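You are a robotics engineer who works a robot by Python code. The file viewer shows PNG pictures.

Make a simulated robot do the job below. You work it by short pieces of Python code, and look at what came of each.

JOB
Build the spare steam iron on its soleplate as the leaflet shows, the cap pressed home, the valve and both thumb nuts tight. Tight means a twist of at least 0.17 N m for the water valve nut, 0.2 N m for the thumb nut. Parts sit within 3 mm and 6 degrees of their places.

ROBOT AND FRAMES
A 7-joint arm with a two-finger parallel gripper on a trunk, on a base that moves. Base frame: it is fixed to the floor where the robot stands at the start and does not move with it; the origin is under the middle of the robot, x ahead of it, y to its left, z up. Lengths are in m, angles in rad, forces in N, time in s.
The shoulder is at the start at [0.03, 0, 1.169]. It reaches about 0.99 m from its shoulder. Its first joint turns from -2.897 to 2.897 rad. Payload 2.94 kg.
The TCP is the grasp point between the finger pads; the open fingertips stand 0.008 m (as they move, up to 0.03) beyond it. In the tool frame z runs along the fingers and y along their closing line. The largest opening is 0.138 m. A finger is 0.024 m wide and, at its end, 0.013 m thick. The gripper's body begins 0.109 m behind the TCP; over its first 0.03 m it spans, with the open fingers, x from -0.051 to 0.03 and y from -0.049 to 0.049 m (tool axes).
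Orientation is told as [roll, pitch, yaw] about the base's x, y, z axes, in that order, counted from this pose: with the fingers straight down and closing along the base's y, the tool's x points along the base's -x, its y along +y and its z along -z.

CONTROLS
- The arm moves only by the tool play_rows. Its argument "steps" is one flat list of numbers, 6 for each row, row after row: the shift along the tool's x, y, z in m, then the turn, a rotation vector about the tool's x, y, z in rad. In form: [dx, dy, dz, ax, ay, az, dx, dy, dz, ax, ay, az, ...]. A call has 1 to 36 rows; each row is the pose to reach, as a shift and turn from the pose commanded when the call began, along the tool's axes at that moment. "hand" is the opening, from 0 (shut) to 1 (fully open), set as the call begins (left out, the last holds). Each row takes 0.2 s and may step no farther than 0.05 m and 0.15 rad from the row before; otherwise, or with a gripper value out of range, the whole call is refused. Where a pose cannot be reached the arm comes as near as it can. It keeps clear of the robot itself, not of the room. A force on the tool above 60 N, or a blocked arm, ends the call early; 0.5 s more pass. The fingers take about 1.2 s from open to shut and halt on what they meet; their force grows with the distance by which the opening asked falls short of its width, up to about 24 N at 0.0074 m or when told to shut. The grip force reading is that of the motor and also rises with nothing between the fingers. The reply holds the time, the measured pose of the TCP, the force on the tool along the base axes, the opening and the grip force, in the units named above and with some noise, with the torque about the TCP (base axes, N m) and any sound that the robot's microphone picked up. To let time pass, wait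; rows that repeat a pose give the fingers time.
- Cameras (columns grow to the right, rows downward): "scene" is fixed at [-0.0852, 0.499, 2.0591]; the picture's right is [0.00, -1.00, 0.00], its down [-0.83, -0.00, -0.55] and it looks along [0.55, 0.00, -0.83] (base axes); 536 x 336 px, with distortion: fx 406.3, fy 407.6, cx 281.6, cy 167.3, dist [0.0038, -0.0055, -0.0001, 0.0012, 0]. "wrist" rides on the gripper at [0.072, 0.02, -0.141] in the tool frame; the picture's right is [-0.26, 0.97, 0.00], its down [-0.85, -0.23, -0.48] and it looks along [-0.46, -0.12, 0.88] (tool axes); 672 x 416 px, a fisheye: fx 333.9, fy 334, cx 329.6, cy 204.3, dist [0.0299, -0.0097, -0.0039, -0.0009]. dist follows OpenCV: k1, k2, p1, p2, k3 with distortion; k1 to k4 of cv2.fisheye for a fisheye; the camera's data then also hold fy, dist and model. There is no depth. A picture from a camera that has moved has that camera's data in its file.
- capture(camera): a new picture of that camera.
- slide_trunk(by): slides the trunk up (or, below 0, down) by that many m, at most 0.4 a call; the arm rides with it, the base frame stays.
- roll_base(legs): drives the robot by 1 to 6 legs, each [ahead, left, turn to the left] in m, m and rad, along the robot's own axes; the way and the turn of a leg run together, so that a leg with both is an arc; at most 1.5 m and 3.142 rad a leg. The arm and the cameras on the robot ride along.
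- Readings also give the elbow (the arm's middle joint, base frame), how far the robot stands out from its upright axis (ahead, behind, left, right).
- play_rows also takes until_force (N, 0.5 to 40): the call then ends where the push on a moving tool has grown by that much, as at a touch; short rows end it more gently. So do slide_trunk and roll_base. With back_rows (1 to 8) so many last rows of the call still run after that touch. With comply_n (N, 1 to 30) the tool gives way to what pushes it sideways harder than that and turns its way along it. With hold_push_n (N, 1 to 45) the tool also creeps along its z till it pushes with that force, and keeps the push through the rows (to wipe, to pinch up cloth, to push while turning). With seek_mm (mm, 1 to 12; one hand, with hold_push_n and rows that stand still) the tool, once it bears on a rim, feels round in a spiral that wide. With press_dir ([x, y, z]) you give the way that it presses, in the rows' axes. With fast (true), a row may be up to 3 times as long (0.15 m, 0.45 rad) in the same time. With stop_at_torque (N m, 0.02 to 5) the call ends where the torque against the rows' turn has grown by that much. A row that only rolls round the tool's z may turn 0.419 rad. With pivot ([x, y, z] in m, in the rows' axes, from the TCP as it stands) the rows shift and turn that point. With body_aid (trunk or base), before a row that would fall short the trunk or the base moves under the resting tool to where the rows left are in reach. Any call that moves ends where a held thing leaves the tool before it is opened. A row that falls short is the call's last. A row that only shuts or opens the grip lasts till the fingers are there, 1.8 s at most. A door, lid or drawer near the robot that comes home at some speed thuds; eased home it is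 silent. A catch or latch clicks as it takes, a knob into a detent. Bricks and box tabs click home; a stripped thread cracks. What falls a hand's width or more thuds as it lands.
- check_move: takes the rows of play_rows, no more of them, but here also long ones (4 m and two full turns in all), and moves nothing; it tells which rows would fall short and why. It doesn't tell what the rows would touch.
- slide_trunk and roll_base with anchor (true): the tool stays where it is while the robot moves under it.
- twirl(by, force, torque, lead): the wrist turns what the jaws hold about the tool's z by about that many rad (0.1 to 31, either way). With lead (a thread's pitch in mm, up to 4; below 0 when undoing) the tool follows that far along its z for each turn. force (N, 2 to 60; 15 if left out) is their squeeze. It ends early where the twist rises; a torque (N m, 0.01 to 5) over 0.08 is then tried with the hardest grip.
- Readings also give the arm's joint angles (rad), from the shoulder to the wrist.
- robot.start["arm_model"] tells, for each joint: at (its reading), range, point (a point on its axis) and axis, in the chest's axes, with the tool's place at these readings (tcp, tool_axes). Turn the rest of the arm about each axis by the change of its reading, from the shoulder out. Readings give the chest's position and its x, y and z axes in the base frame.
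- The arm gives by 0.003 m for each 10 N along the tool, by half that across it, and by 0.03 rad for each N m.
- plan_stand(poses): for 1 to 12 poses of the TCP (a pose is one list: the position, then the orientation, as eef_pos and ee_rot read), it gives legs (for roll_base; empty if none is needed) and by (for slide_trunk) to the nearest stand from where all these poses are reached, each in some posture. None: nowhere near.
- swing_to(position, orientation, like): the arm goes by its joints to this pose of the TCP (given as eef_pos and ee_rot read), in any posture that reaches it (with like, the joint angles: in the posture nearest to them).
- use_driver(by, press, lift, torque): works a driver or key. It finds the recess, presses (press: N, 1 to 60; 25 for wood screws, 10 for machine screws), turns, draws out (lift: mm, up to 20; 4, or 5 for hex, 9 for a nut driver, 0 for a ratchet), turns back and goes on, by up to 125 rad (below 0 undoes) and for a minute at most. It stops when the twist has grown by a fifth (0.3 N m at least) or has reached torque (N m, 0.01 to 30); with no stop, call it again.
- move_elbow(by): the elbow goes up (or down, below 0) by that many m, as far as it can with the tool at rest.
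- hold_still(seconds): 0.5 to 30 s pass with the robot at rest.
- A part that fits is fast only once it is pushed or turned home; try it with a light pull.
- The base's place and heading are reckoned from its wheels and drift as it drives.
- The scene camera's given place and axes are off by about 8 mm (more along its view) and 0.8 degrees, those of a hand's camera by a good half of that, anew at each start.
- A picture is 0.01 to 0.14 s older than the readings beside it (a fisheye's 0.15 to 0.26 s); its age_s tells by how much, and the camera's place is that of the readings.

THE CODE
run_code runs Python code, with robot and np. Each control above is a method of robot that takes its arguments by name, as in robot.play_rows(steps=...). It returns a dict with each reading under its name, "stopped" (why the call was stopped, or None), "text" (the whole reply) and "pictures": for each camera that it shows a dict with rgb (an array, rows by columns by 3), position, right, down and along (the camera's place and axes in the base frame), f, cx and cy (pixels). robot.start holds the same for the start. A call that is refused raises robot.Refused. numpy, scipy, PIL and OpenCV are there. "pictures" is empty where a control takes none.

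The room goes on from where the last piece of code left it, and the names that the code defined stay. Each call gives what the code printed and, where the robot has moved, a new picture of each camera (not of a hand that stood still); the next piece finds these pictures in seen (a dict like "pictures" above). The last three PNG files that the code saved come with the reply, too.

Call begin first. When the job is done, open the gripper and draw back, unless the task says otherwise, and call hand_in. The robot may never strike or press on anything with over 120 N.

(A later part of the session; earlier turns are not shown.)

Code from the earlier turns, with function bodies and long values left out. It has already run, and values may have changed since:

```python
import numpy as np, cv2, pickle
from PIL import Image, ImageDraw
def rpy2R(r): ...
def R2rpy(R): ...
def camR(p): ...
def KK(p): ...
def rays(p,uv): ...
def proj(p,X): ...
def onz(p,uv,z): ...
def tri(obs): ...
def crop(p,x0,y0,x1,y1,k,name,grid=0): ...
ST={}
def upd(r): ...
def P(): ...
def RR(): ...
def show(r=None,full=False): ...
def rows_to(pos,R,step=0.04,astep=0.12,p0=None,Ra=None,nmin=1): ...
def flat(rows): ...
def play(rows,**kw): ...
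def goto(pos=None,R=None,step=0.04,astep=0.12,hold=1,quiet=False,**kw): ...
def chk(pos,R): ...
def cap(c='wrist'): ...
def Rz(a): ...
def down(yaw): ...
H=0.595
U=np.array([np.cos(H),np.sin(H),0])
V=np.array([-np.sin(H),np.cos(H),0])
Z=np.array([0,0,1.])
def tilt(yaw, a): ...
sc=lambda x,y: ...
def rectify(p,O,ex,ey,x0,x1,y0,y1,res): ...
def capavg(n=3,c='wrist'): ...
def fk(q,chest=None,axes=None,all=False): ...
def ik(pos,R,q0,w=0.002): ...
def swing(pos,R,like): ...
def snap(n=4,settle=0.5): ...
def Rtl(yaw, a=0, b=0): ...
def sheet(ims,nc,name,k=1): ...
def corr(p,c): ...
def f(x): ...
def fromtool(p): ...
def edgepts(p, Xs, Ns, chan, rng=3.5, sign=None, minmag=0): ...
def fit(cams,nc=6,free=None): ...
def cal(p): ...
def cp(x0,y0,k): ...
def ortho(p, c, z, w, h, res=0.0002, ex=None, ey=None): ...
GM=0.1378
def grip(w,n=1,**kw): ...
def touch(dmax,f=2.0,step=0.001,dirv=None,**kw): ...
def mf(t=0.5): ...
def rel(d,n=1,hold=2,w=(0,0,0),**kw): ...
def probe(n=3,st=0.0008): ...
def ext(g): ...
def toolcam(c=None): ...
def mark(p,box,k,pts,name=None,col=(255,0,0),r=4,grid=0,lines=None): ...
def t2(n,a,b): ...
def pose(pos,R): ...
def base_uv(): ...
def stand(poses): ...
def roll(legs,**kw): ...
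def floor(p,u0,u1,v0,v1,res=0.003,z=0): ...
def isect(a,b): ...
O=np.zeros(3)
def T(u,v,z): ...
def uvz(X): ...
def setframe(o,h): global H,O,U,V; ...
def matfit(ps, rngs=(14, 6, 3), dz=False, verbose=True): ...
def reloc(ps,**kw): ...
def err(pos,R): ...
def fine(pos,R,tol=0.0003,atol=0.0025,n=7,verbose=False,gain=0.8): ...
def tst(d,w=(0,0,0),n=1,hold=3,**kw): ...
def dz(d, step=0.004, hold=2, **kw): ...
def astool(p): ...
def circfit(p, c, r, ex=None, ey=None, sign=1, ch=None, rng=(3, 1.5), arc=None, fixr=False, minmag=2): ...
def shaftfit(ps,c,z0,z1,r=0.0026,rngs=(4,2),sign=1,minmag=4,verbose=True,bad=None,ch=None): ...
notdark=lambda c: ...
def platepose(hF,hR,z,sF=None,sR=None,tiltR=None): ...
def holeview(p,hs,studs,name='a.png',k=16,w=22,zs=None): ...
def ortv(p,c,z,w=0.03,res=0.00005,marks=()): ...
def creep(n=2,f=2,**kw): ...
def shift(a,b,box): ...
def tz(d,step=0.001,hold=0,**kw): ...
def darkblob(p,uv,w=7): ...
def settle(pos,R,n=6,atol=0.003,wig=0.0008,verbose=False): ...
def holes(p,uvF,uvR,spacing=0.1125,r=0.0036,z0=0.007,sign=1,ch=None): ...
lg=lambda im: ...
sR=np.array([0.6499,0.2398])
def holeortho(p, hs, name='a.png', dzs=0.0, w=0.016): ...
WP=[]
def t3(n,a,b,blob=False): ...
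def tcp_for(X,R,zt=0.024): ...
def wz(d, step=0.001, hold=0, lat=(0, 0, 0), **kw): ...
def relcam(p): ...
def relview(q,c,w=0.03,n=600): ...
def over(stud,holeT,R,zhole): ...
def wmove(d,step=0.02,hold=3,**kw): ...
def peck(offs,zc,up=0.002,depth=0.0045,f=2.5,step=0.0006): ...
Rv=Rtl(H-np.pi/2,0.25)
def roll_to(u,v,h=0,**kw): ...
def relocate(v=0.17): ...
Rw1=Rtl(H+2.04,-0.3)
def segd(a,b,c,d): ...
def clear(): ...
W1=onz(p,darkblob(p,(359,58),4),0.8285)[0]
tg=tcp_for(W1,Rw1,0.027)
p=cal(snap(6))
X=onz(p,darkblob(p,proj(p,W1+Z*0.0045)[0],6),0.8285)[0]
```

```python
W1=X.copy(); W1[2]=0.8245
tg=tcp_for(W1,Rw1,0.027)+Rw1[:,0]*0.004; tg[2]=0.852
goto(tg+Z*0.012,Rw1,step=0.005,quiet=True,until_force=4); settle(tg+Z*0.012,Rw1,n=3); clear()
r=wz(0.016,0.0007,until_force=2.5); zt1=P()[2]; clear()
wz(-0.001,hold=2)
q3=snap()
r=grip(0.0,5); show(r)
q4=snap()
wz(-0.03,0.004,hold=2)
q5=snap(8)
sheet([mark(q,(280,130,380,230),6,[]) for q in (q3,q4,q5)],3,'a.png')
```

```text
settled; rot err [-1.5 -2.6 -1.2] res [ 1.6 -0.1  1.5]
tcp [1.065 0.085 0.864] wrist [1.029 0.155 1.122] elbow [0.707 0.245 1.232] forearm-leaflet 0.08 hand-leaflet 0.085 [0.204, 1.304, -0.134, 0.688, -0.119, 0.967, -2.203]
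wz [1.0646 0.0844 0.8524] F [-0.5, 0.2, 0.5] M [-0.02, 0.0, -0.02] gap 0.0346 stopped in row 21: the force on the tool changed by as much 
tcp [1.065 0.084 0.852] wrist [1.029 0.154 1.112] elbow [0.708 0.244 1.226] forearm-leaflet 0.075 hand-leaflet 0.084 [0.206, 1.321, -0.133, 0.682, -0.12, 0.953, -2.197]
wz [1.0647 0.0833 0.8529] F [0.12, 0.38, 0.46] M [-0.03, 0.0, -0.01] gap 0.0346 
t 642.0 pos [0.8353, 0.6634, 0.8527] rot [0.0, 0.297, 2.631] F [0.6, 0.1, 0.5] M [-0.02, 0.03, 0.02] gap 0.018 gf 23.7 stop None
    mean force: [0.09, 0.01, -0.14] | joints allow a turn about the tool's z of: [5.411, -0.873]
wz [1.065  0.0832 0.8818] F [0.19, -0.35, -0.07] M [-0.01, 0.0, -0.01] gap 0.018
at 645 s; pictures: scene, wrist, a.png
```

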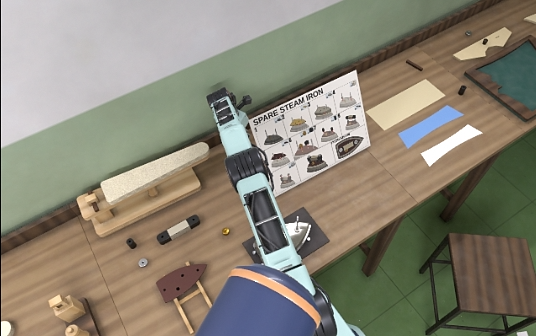

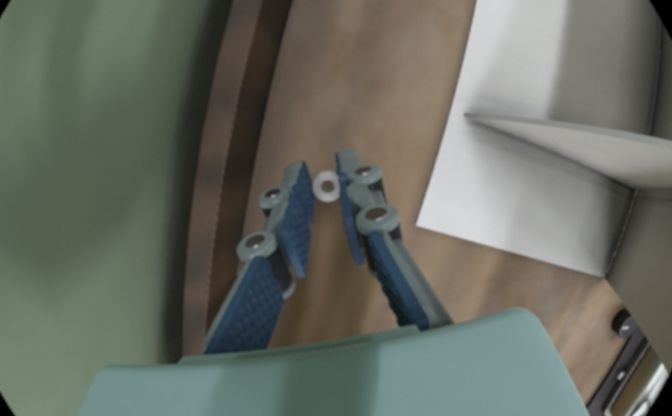

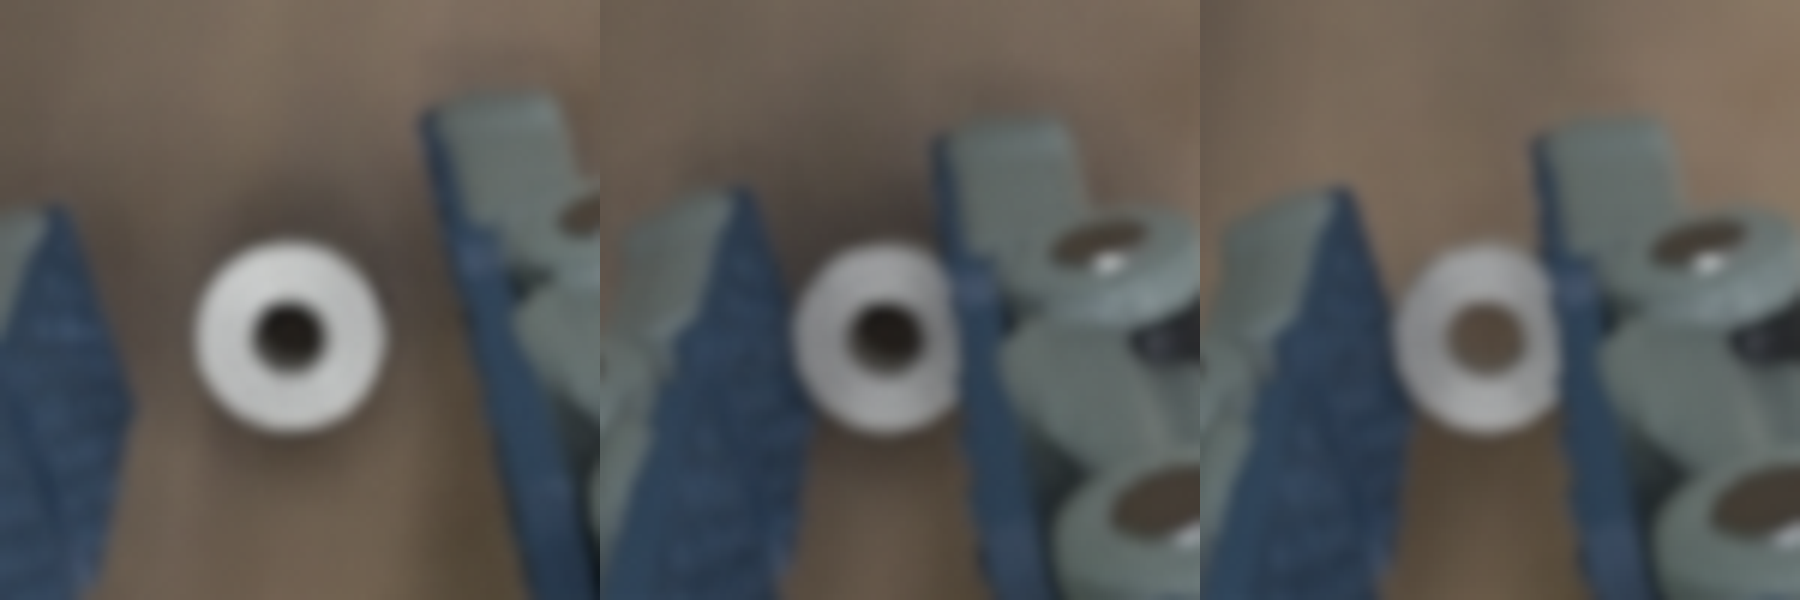

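```python
Bm=lambda: np.array([U,V,Z])
q=relcam(q5); zt_=-(0.8528-0.8195-0.009)
c=circfit(q,onz(q,(280+286/6,130+338/6),zt_)[0],0.0036,ch=lambda im:im[...,2]); print(c)
holeT=(Bm()@q5['tR']).T@c[0]; print(holeT)
goto(tg+Z*0.10,Rw1,step=0.01,quiet=True,until_force=4)
for X in (T(1.06,0.19,0.99),T(1.0,0.195,1.0),T(0.88,0.21,1.0)):
    r=goto(X,Rw1,step=0.02,quiet=True,until_force=4); clear()
    if r['stopped']: break
Ri=Rtl(H+0.6,-0.3)
goto(T(0.76,0.25,1.06),Ri,astep=0.12,quiet=True)
ZS=0.958
tgt=over(sR+[-0.0005,0.001],holeT,Ri,ZS+0.009+0.007)
goto(tgt+Z*0.02,Ri,step=0.03,quiet=True); settle(tgt,Ri,n=4)
p=snap(8); q=relcam(p); hole=Bm()@p['tR']@holeT; print(hole,uvz(P()),uvz(tgt),ST['joint angles'])
sheet([relview(q,hole,0.024),relview(q,hole-[0,0,0.016],0.024)],2,'a.png')
```

```text
(array([ 0.0012, -0.0021, -0.0243]), np.float64(0.0037018683466367593), 0.07, 48)
[-0.0048 -0.0002  0.0239]
tcp [1.061 0.191 0.989] wrist [1.024 0.264 1.249] elbow [0.684 0.306 1.327] forearm-leaflet 0.233 hand-leaflet 0.142 [0.033, 1.026, -0.136, 0.873, -0.166, 1.089, -2.063]
tcp [0.999 0.195 1.   ] wrist [0.964 0.267 1.259] elbow [0.642 0.313 1.394] forearm-leaflet 0.232 hand-leaflet 0.113 [0.009, 0.808, -0.145, 1.262, -0.187, 0.927, -2.028]
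tcp [0.878 0.21  0.999] wrist [0.841 0.282 1.26 ] elbow [0.562 0.329 1.469] forearm-leaflet 0.27 hand-leaflet 0.104 [-0.072, 0.511, -0.202, 1.808, -0.246, 0.684, -1.946]
settled; rot err [-0.9  0.4  2.8] res [-0.5  -0.4   0.15]
[-0.0019 -0.0015 -0.0243] [0.6503 0.2411 0.9972] [0.6514 0.2423 0.9983] [-0.386, 0.271, -0.532, 2.243, -0.084, 0.892, -0.675]
at 672 s; pictures: scene, wrist, a.png
```

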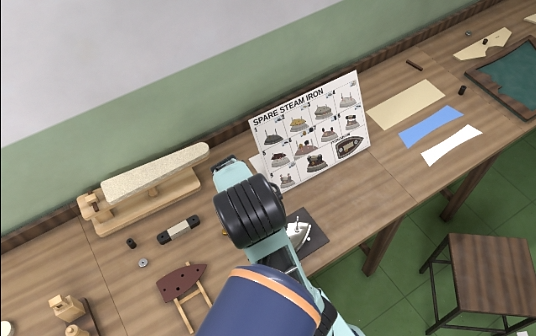

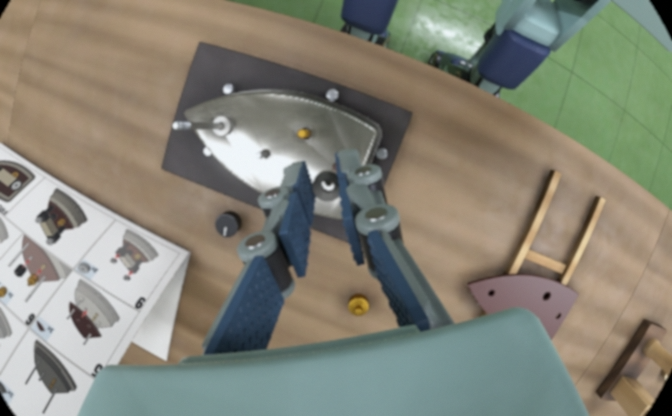

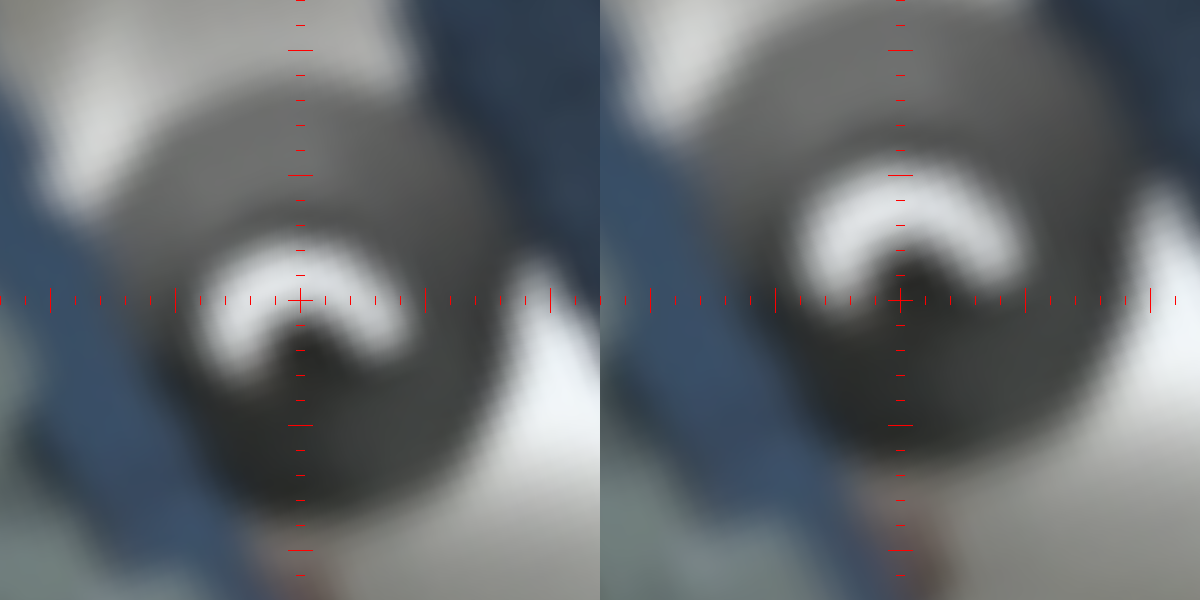

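```python
def slide_on(total,zmarks,f=3,offs=((0,-0.7),(0,0.7),(0.7,0),(-0.7,0),(0.6,0.6),(-0.6,-0.6),(0.6,-0.6),(-0.6,0.6))):
    pass
r=wz(0.016,0.0007,lat=-V*0.0004-U*0.0003,until_force=2.5); print(mf())
p=snap(8); i1=relview(relcam(p),hole,0.024)
if not r['stopped']:
    r=wz(0.016,0.0007,until_force=3); print(mf())
p=snap(8); sheet([i1,relview(relcam(p),hole,0.024)],2,'a.png')
```

```text
wz [0.6503 0.2414 0.9814] F [0.2, 0.5, -0.4] M [0.0, -0.02, 0.0] gap 0.018 
[-0.13 -0.2   0.01]
wz [0.6509 0.2429 0.9725] F [-0.3, 0.2, 0.5] M [0.01, 0.0, 0.03] gap 0.018 stopped in row 16: the force on the tool changed by as much 
[ 0.18 -0.13  0.1 ]
at 682 s; pictures: scene, wrist, a.png
```

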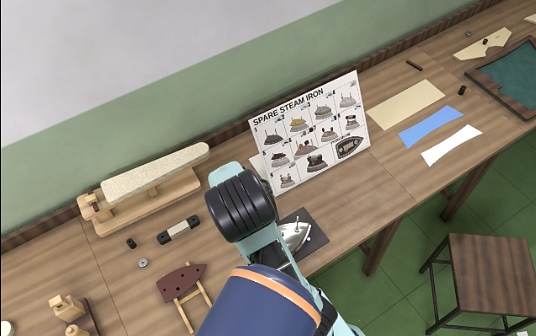

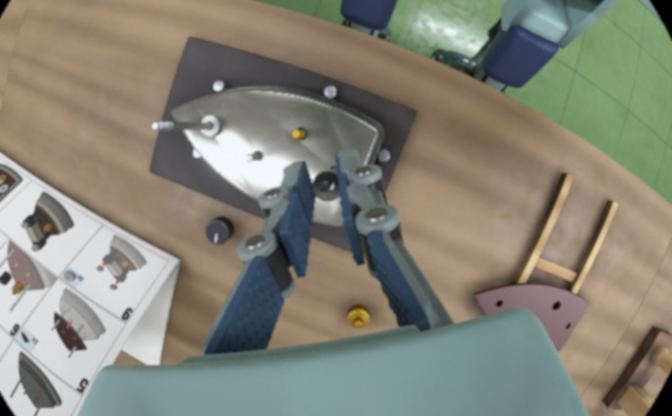

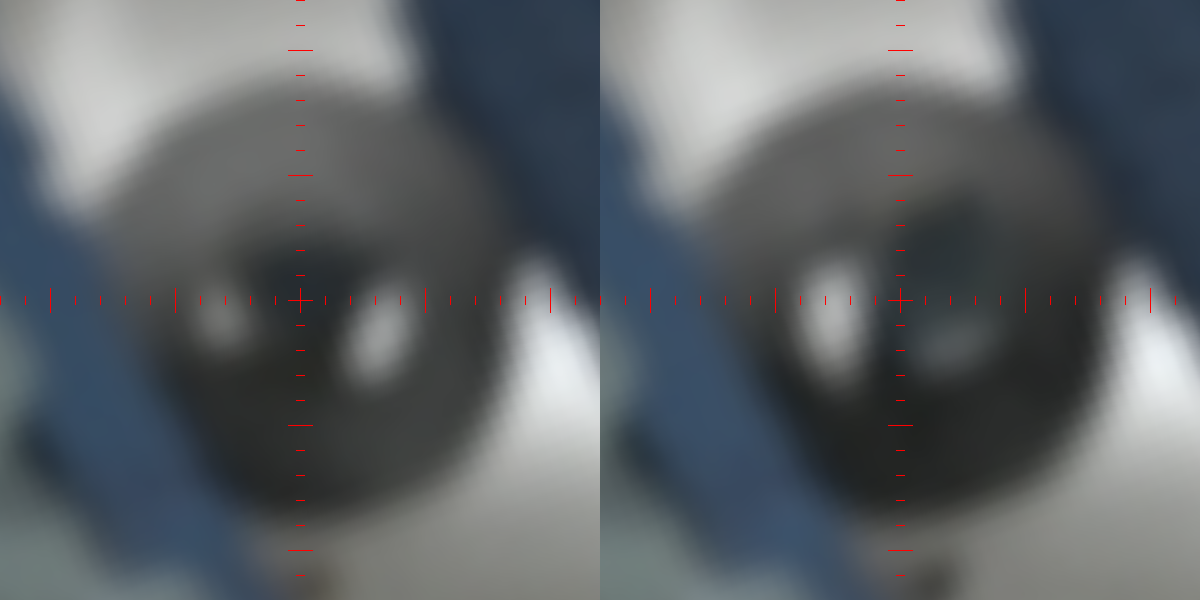

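```python
ok=peck([(0,-1.0),(0,-0.3),(0.6,-1.0),(-0.7,-1.0),(0,-1.7)],0.9725,f=3)
if ok:
    r=wz(0.06,0.002,until_force=4)
    if not r['stopped']: r=wz(0.016,0.0006,until_force=3)
print(mf())
p=snap(4); crop(p,200,20,460,280,4,'a.png')
```

```text
wz [0.6488 0.2411 0.973 ] F [-0.4, -0.3, 1.0] M [0.0, -0.04, 0.01] gap 0.018 stopped in row 6: the force on the tool changed by as much a
wz [0.6495 0.2415 0.9726] F [-0.4, 0.4, -0.3] M [0.05, -0.02, 0.01] gap 0.018 stopped in row 7: the force on the tool changed by as much a
wz [0.6508 0.2408 0.9727] F [-0.2, 0.4, 0.6] M [0.01, 0.01, 0.0] gap 0.018 stopped in row 7: the force on the tool changed by as much a
wz [0.6484 0.2395 0.9735] F [0.7, 0.7, -0.3] M [0.0, -0.05, -0.01] gap 0.018 stopped in row 7: the force on the tool changed by as much a
wz [0.6508 0.2394 0.9725] F [0.2, -0.2, 0.5] M [-0.04, -0.01, 0.0] gap 0.018 stopped in row 7: the force on the tool changed by as much a
[ 0.18  1.45 -0.16]
at 698 s; pictures: scene, wrist, a.png
```

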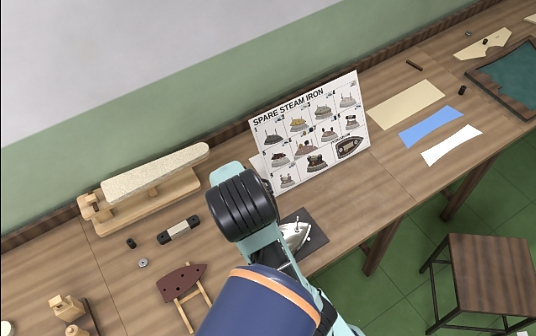

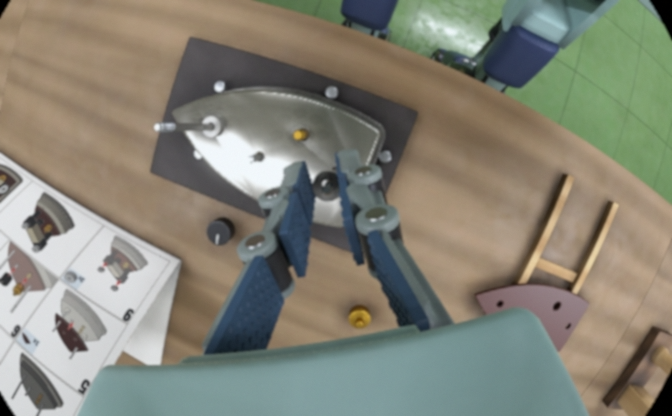

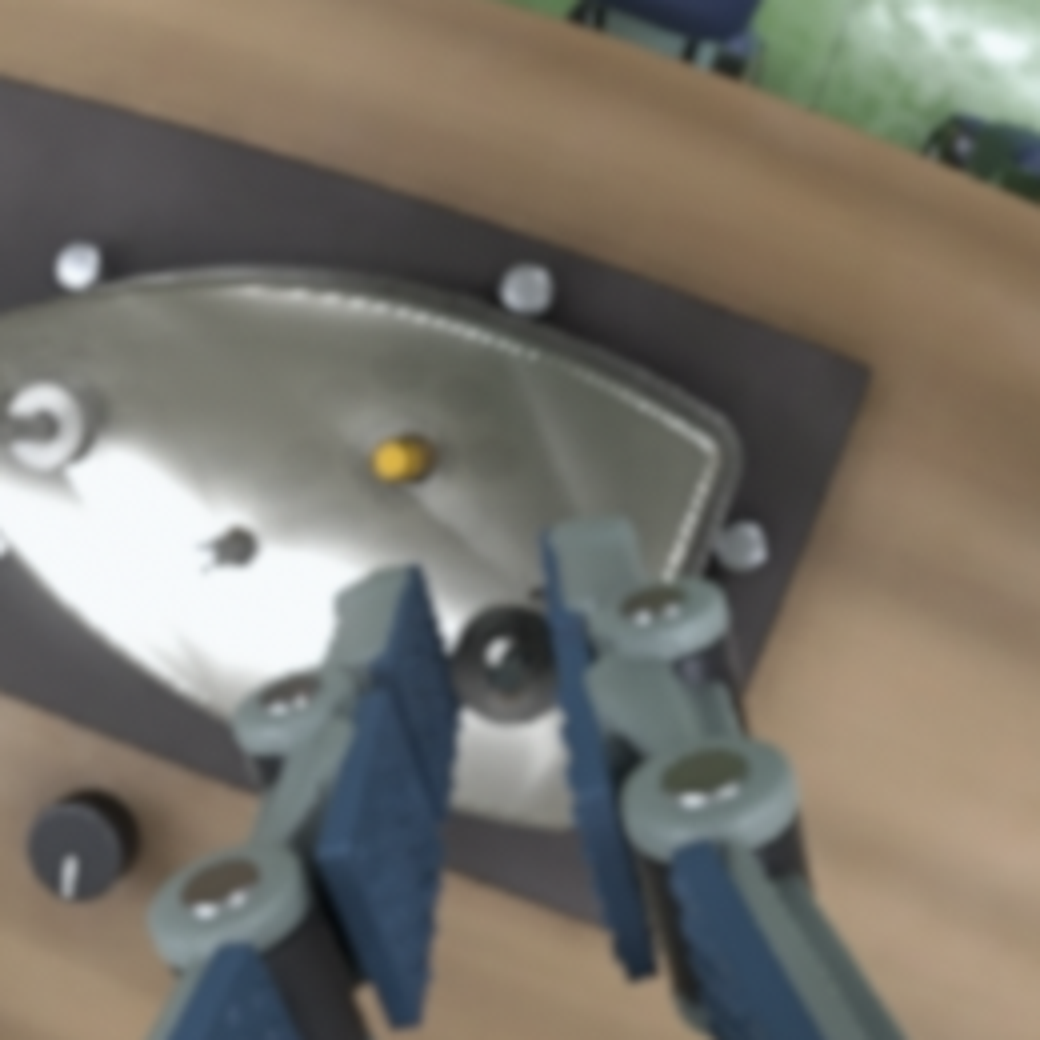

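```python
def spiral(r0,r1,turns=2,n=24,f=3,c=(0,0)):
    Ra=RR(); rows=[]
    for i in range(n):
        t=(i+1)/n; a=2*np.pi*turns*t; r_=r0+(r1-r0)*t
        rows.append(list(np.r_[Ra.T@(U*(c[0]+r_*np.cos(a))+V*(c[1]+r_*np.sin(a))),0,0,0]))
    rows+= [list(np.r_[Ra.T@(U*c[0]+V*c[1]),0,0,0])]*2
    p0=P(); r=play(rows,hold_push_n=f,press_dir=[float(x) for x in Ra.T@(-Z)])
    print('spiral',np.round(uvz(P()),4),'d',np.round(uvz(P()+O-p0)*1000,1),'F',r.get('mean force',r['wrist_force']),r['stopped']); return r
rel(Z*0.0015,hold=1); wmove([0.0003,0.0016,0])
p=snap(8); i1=relview(relcam(p),hole,0.024); print(uvz(P()),mf())
r=spiral(0.0003,0.0011,turns=2,n=18,f=3)
p=snap(8); sheet([i1,relview(relcam(p),hole,0.024)],2,'a.png'); print(mf())
```

```text
[0.6496 0.2414 0.9753] [1.14 0.14 0.14]
spiral [0.6506 0.2406 0.9698] d [ 0.9 -1.  -5.5] F [0.3, 0.3, -0.6] None
[ 0.34  0.04 -0.38]
at 706 s; pictures: scene, wrist, a.png
```

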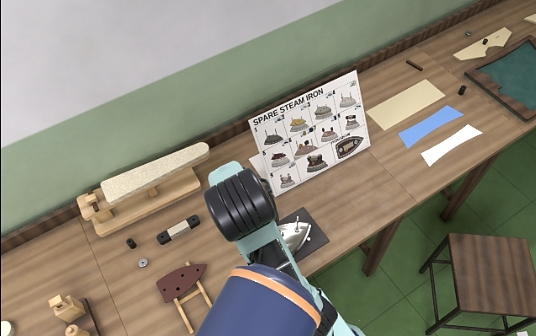

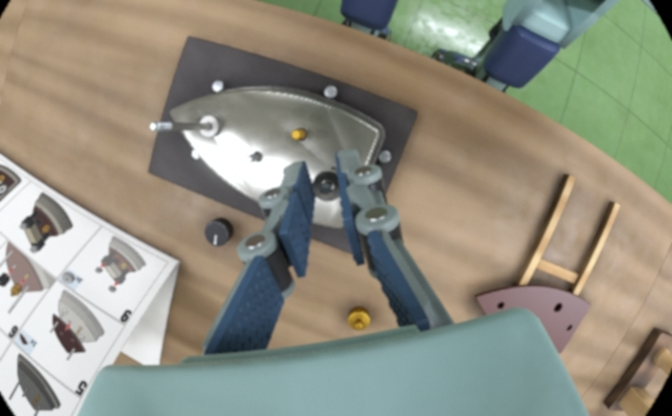

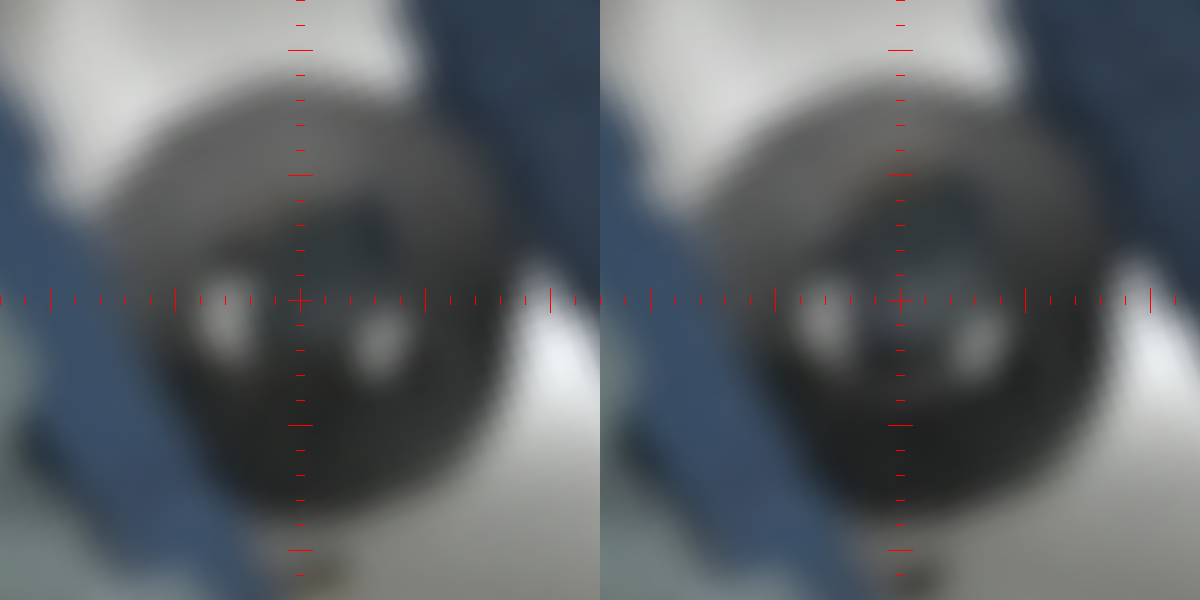

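```python
r=wz(0.062,0.002,until_force=4)
if not r['stopped']: r=wz(0.016,0.0006,until_force=3)
print(mf())
p=snap(4); crop(p,200,20,460,280,4,'a.png')
```

```text
wz [0.6503 0.2411 0.908 ] F [-0.5, -0.5, 0.1] M [0.01, -0.01, 0.0] gap 0.018 
wz [0.6502 0.2408 0.8979] F [-0.4, -0.6, 0.7] M [-0.01, 0.04, -0.01] gap 0.018 stopped in row 20: the force on the tool changed by as much 
[ 0.39  0.25 -0.12]
at 718 s; pictures: scene, wrist, a.png
```

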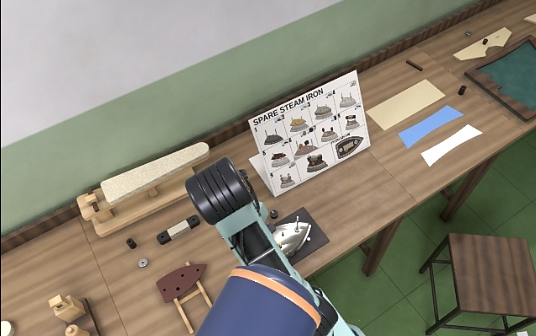

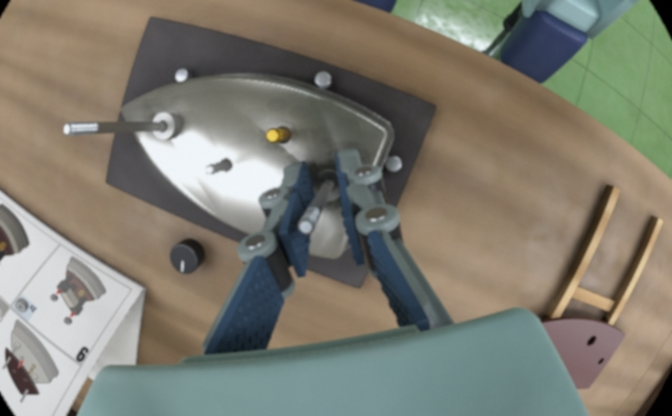

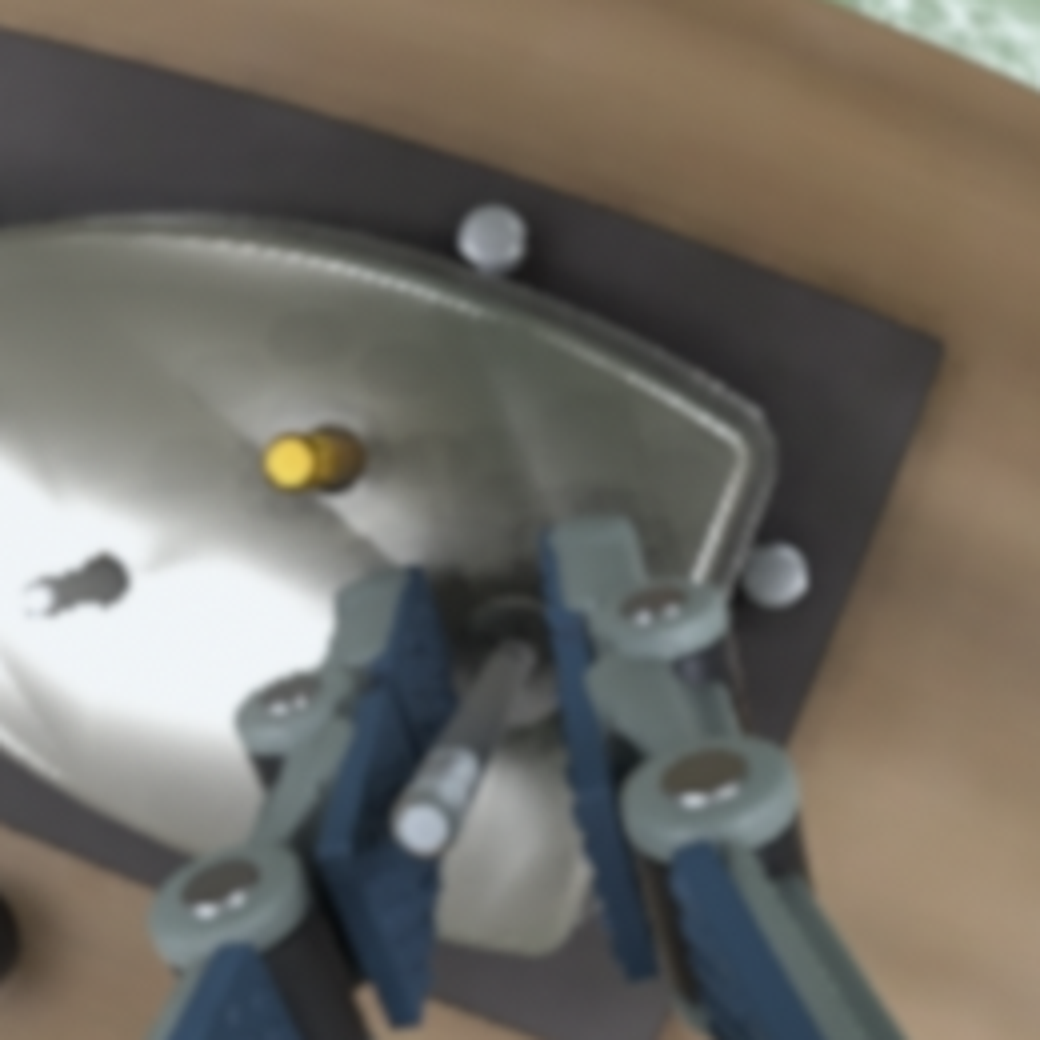

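```python
grip(0.03,3); wz(-0.115,0.01); grip(GM)
MP=[]
for u,v,z,y,a_ in [(0.74,0.40,1.02,np.pi/2,0),(0.72,0.52,0.93,np.pi/2,0),(0.80,0.5,0.95,0.2,0),(0.70,0.5,0.93,0.0,0.15),(0.73,0.46,0.93,-1.3,0)]:
    R_=Rtl(H+y,a_); c=chk(T(u,v,z),R_)
    if 'every row' not in c: print(c); continue
    goto(T(u,v,z),R_,astep=0.14,quiet=True); MP.append(cal(snap())); print(uvz(P()),ST['joint angles'])
sheet(MP[1:],2,'a.png',1.3)
```

```text
wz [0.65   0.2407 1.0124] F [-0.6, 0.4, 0.5] M [0.02, 0.03, -0.01] gap 0.0301 
[0.7388 0.4002 1.0195] [-0.363, 0.239, -0.185, 2.114, 0.068, 0.798, -1.426]
[0.7208 0.5189 0.929 ] [-0.6, 0.478, -0.12, 2.087, 0.093, 0.585, -1.145]
[0.7996 0.501  0.9511] [-0.752, 0.6, -0.468, 1.857, 0.368, 0.77, -0.103]
[0.7015 0.5008 0.9292] [-0.997, 0.421, -0.527, 2.299, 0.396, 0.367, 0.171]
[0.7298 0.4602 0.9309] [-1.072, 0.604, -0.852, 2.149, 0.717, 0.702, 1.033]
at 735 s; pictures: scene, wrist, a.png
```

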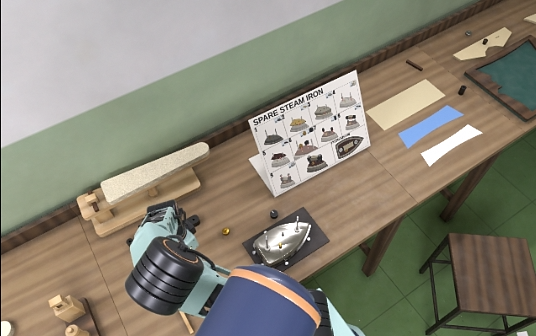

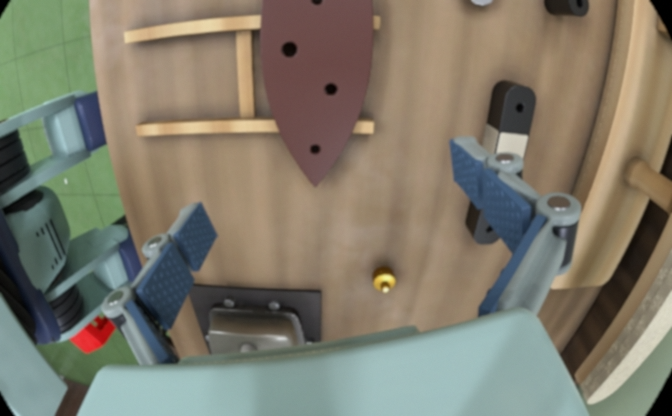

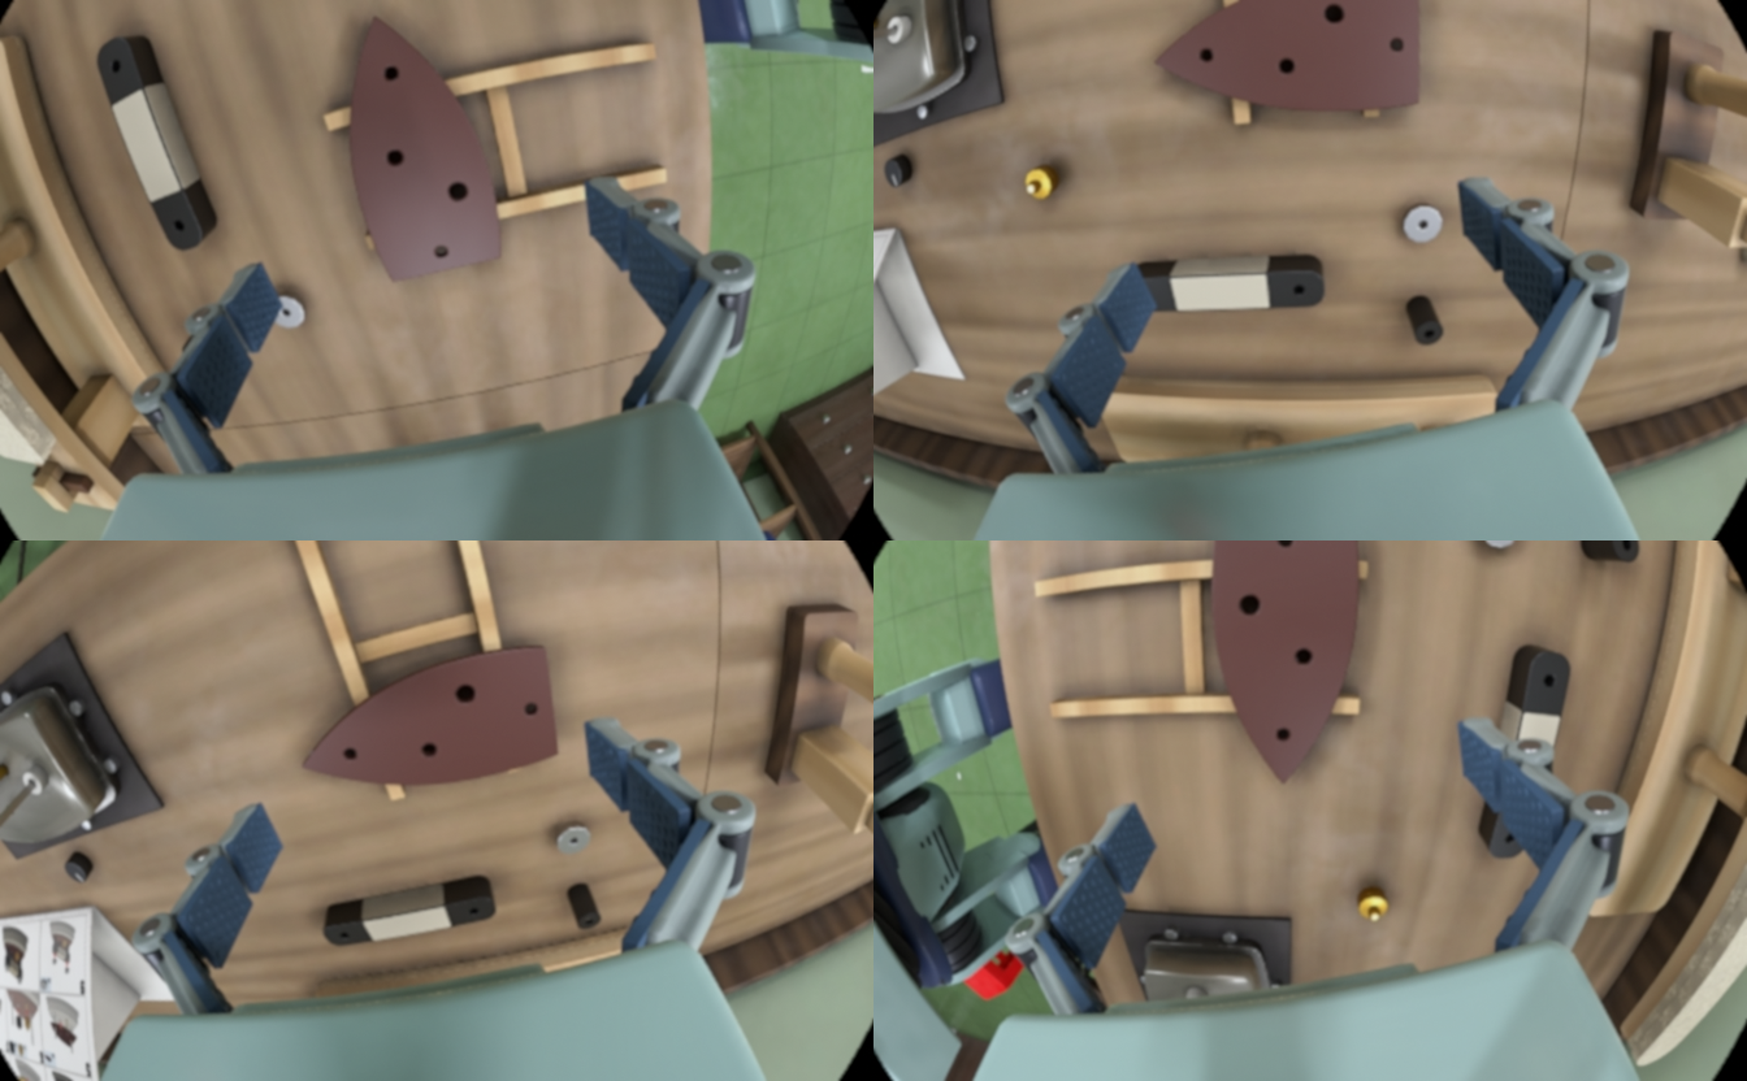

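```python
hp={'F':[(391,73),(1206,55),(350,753),(1283,734)],'K':[(395,157),(1287,66),(429,749),(1303,656)],'V':[(458,191),(1334,14),(465,693),(1249,604)],'R':[(441,251),(1396,44),(531,708),None]}
f13=lambda x,y:np.array([((x+.5)/1.3-.5)%672,((y+.5)/1.3-.5)%416])
MH={}
for n,v in hp.items():
    ob=[(MP[i+1],darkblob(MP[i+1],f13(*xy),10 if n=='V' else 8)) for i,xy in enumerate(v) if xy]
    X,e=tri(ob); MH[n]=X; print(n,uvz(X),np.ravel(e))
print(np.linalg.norm(MH['F']-MH['R']))
X,e=tri([(MP[1],f13(327,122)),(MP[2],f13(1242,123)),(MP[3],f13(397,797)),(MP[4],f13(1358,706))]); print('rail end',uvz(X),np.ravel(e))
X,e=tri([(MP[1],f13(654,51)),(MP[4],f13(1053,710))]); print('rail end near',uvz(X),np.ravel(e))
zc=np.mean([x[2] for x in MH.values()])
sheet([ortho(MP[i],(0.72,0.49),zc,0.24,0.14,0.0002) for i in (1,3)],1,'a.png')
```

```text
F [0.7214 0.4513 0.8352] [ 0.6  0.6  1.7  0.6 -0.9 -0.6  0.3  1.6]
K [0.7326 0.499  0.8347] [ 0.7  0.5  2.   1.  -1.1 -0.6  0.1  1.7]
V [0.7022 0.5286 0.8346] [ 0.6  0.5  2.   1.  -1.1 -0.6  0.2  1.7]
R [0.721  0.5643 0.8377] [ 0.8 -0.   1.4  0.9 -1.5  0.2]
0.11301975141222506
rail end [0.7668 0.4682 0.8276] [ 0.1  0.2  1.8  0.1 -0.6 -0.4  0.3  1.6]
rail end near [0.5624 0.4684 0.8234] [-0.6 -0.1 -0.5 -0. ]
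at 735 s; pictures: a.png
```

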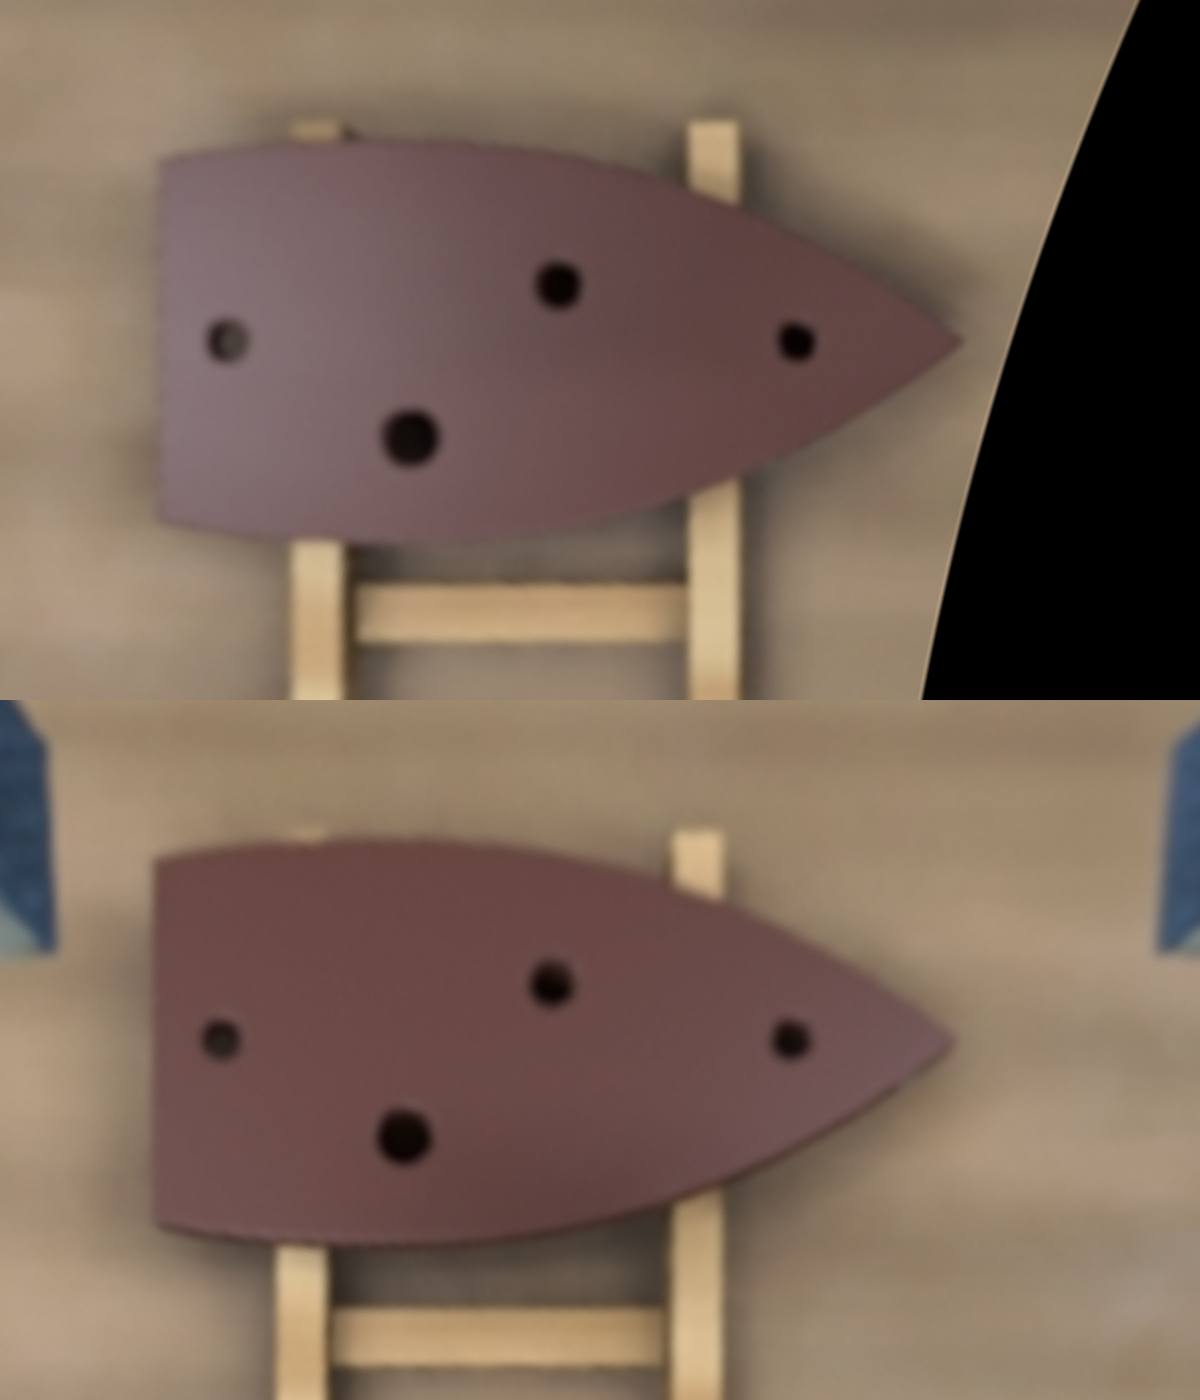

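```python
Rm=down(H+np.pi/2)
goto(T(0.722,0.50,0.95),down(H),astep=0.14,quiet=True)
goto(T(0.7215,0.505,0.90),Rm,astep=0.14,quiet=True); grip(0.02,3)
goto(T(0.7215,0.505,0.876),Rm,step=0.008,quiet=True)
r=wz(0.014,0.0006,until_force=2); ztop=P()[2]-0.029; print('top',ztop)
wz(-0.012,0.004); grip(0.092,3)
settle(T(0.7216,0.524,0.876),Rm,n=4) if not goto(T(0.7216,0.524,0.876),Rm,quiet=True)['stopped'] else 0
p=cal(snap()); Image.fromarray(ortho(p,(0.72,0.49),ztop,0.24,0.14,0.0002)).save('a.png'); print(ST['joint angles'])
```

```text
wz [0.723  0.505  0.8671] F [-0.3, -0.3, -0.2] M [-0.03, 0.01, -0.01] gap 0.0202 stopped in row 19: the force on the tool changed by as much 
top 0.8381
wz [0.721  0.5045 0.8784] F [-0.5, -0.3, 0.7] M [0.03, 0.02, 0.01] gap 0.0202 
settled; rot err [-1.4  0.3  0.6] res [ 0.55  0.2  -0.65]
[-0.602, 0.607, -0.112, 2.086, 0.147, 0.454, -1.183]
at 754 s; pictures: scene, wrist, a.png
```

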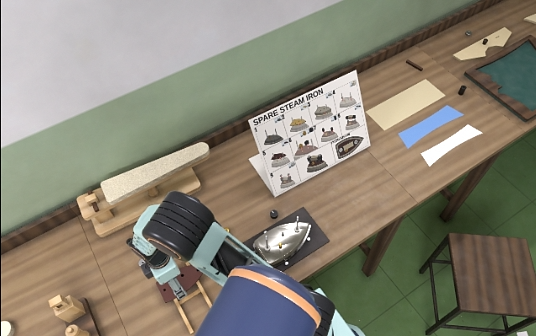

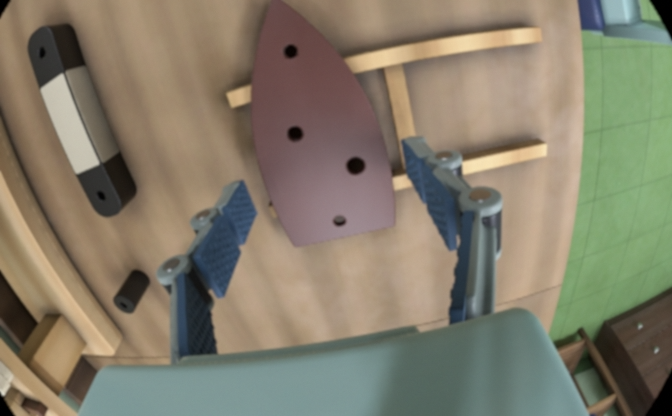

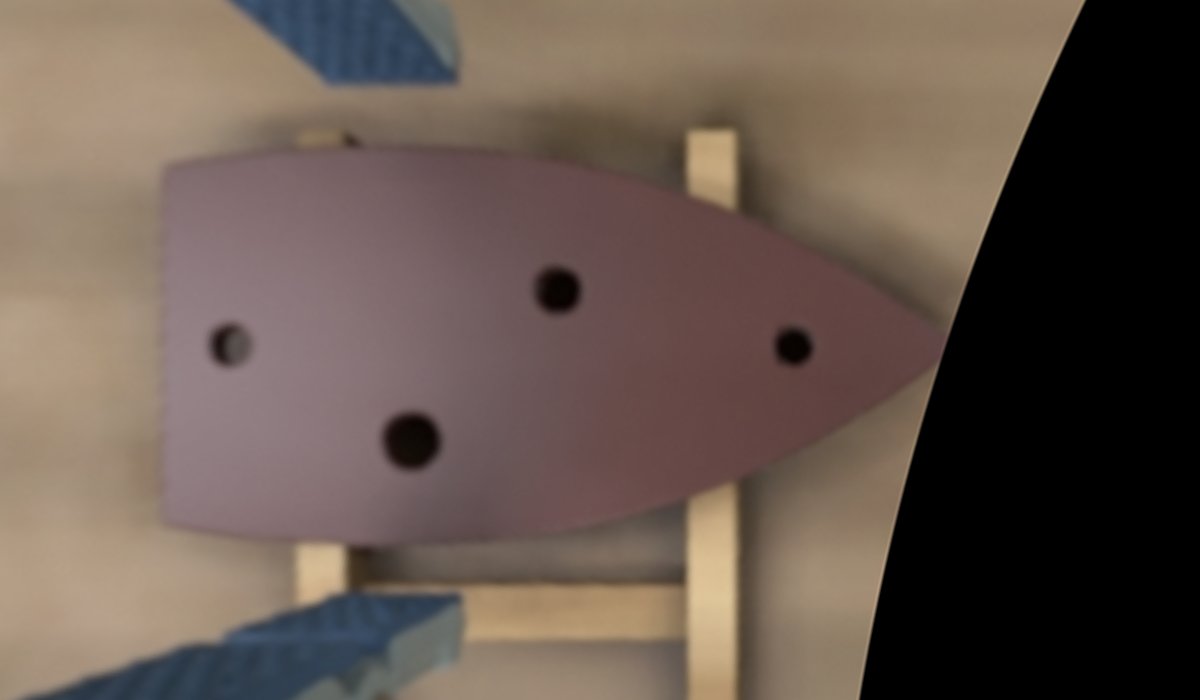

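```python
r=wz(0.0178,0.001,until_force=2.5)
pA=snap(); holes(pA,(287,38),(342,236),ch=lg,z0=0.02)
r=grip(0.06,5); show(r)
pA=snap(); holes(pA,(287,38),(342,236),ch=lg,z0=0.02)
r=wz(-0.008,0.002,hold=2)
r=wz(-0.04,0.005,hold=2)
pB=snap(8); crop(pB,180,0,500,300,4,'a.png',grid=10)
```

```text
wz [0.7206 0.5245 0.859 ] F [0.4, -0.3, 0.8] M [0.01, 0.03, -0.01] gap 0.0919 
numpy/_core/_methods.py:222: RuntimeWarning: Degrees of freedom <= 0 for slice
  ret = _var(a, axis=axis, dtype=dtype, out=out, ddof=ddof,
numpy/_core/_methods.py:180: RuntimeWarning: invalid value encountered in divide
  arrmean = um.true_divide(arrmean, div, out=arrmean,
numpy/_core/_methods.py:214: RuntimeWarning: invalid value encountered in scalar divide
  ret = ret.dtype.type(ret / rcount)
holes [0.0814 0.0031 0.01  ] [-0.0311  0.0007  0.01  ] r 3.6 3.68 rms nan 0.14 px [287.  38.] [339.9515 234.975 ]
t 759.8 pos [0.304, 0.8387, 0.8592] rot [-0.001, -0.001, 2.16] F [0.4, -0.1, 1.2] M [-0.02, -0.01, 0.03] gap 0.0799 gf 23.8 stop None
    mean force: [-0.14, 0.01, 0.42] | joints allow a turn about the tool's z of: [5.061, -2.967]
holes [0.0814 0.003  0.0104] [-0.0311  0.0015  0.0104] r 3.6 3.72 rms nan 0.09 px [287.  38.] [341.1485 234.3648]
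wz [0.7221 0.5259 0.8658] F [0.08, 0.05, -0.39] M [0.01, -0.01, -0.01] gap 0.0799 
wz [0.7216 0.5262 0.9067] F [-0.09, -0.03, -0.26] M [0.0, 0.05, 0.03] gap 0.0799
at 764 s; pictures: scene, wrist, a.png
```

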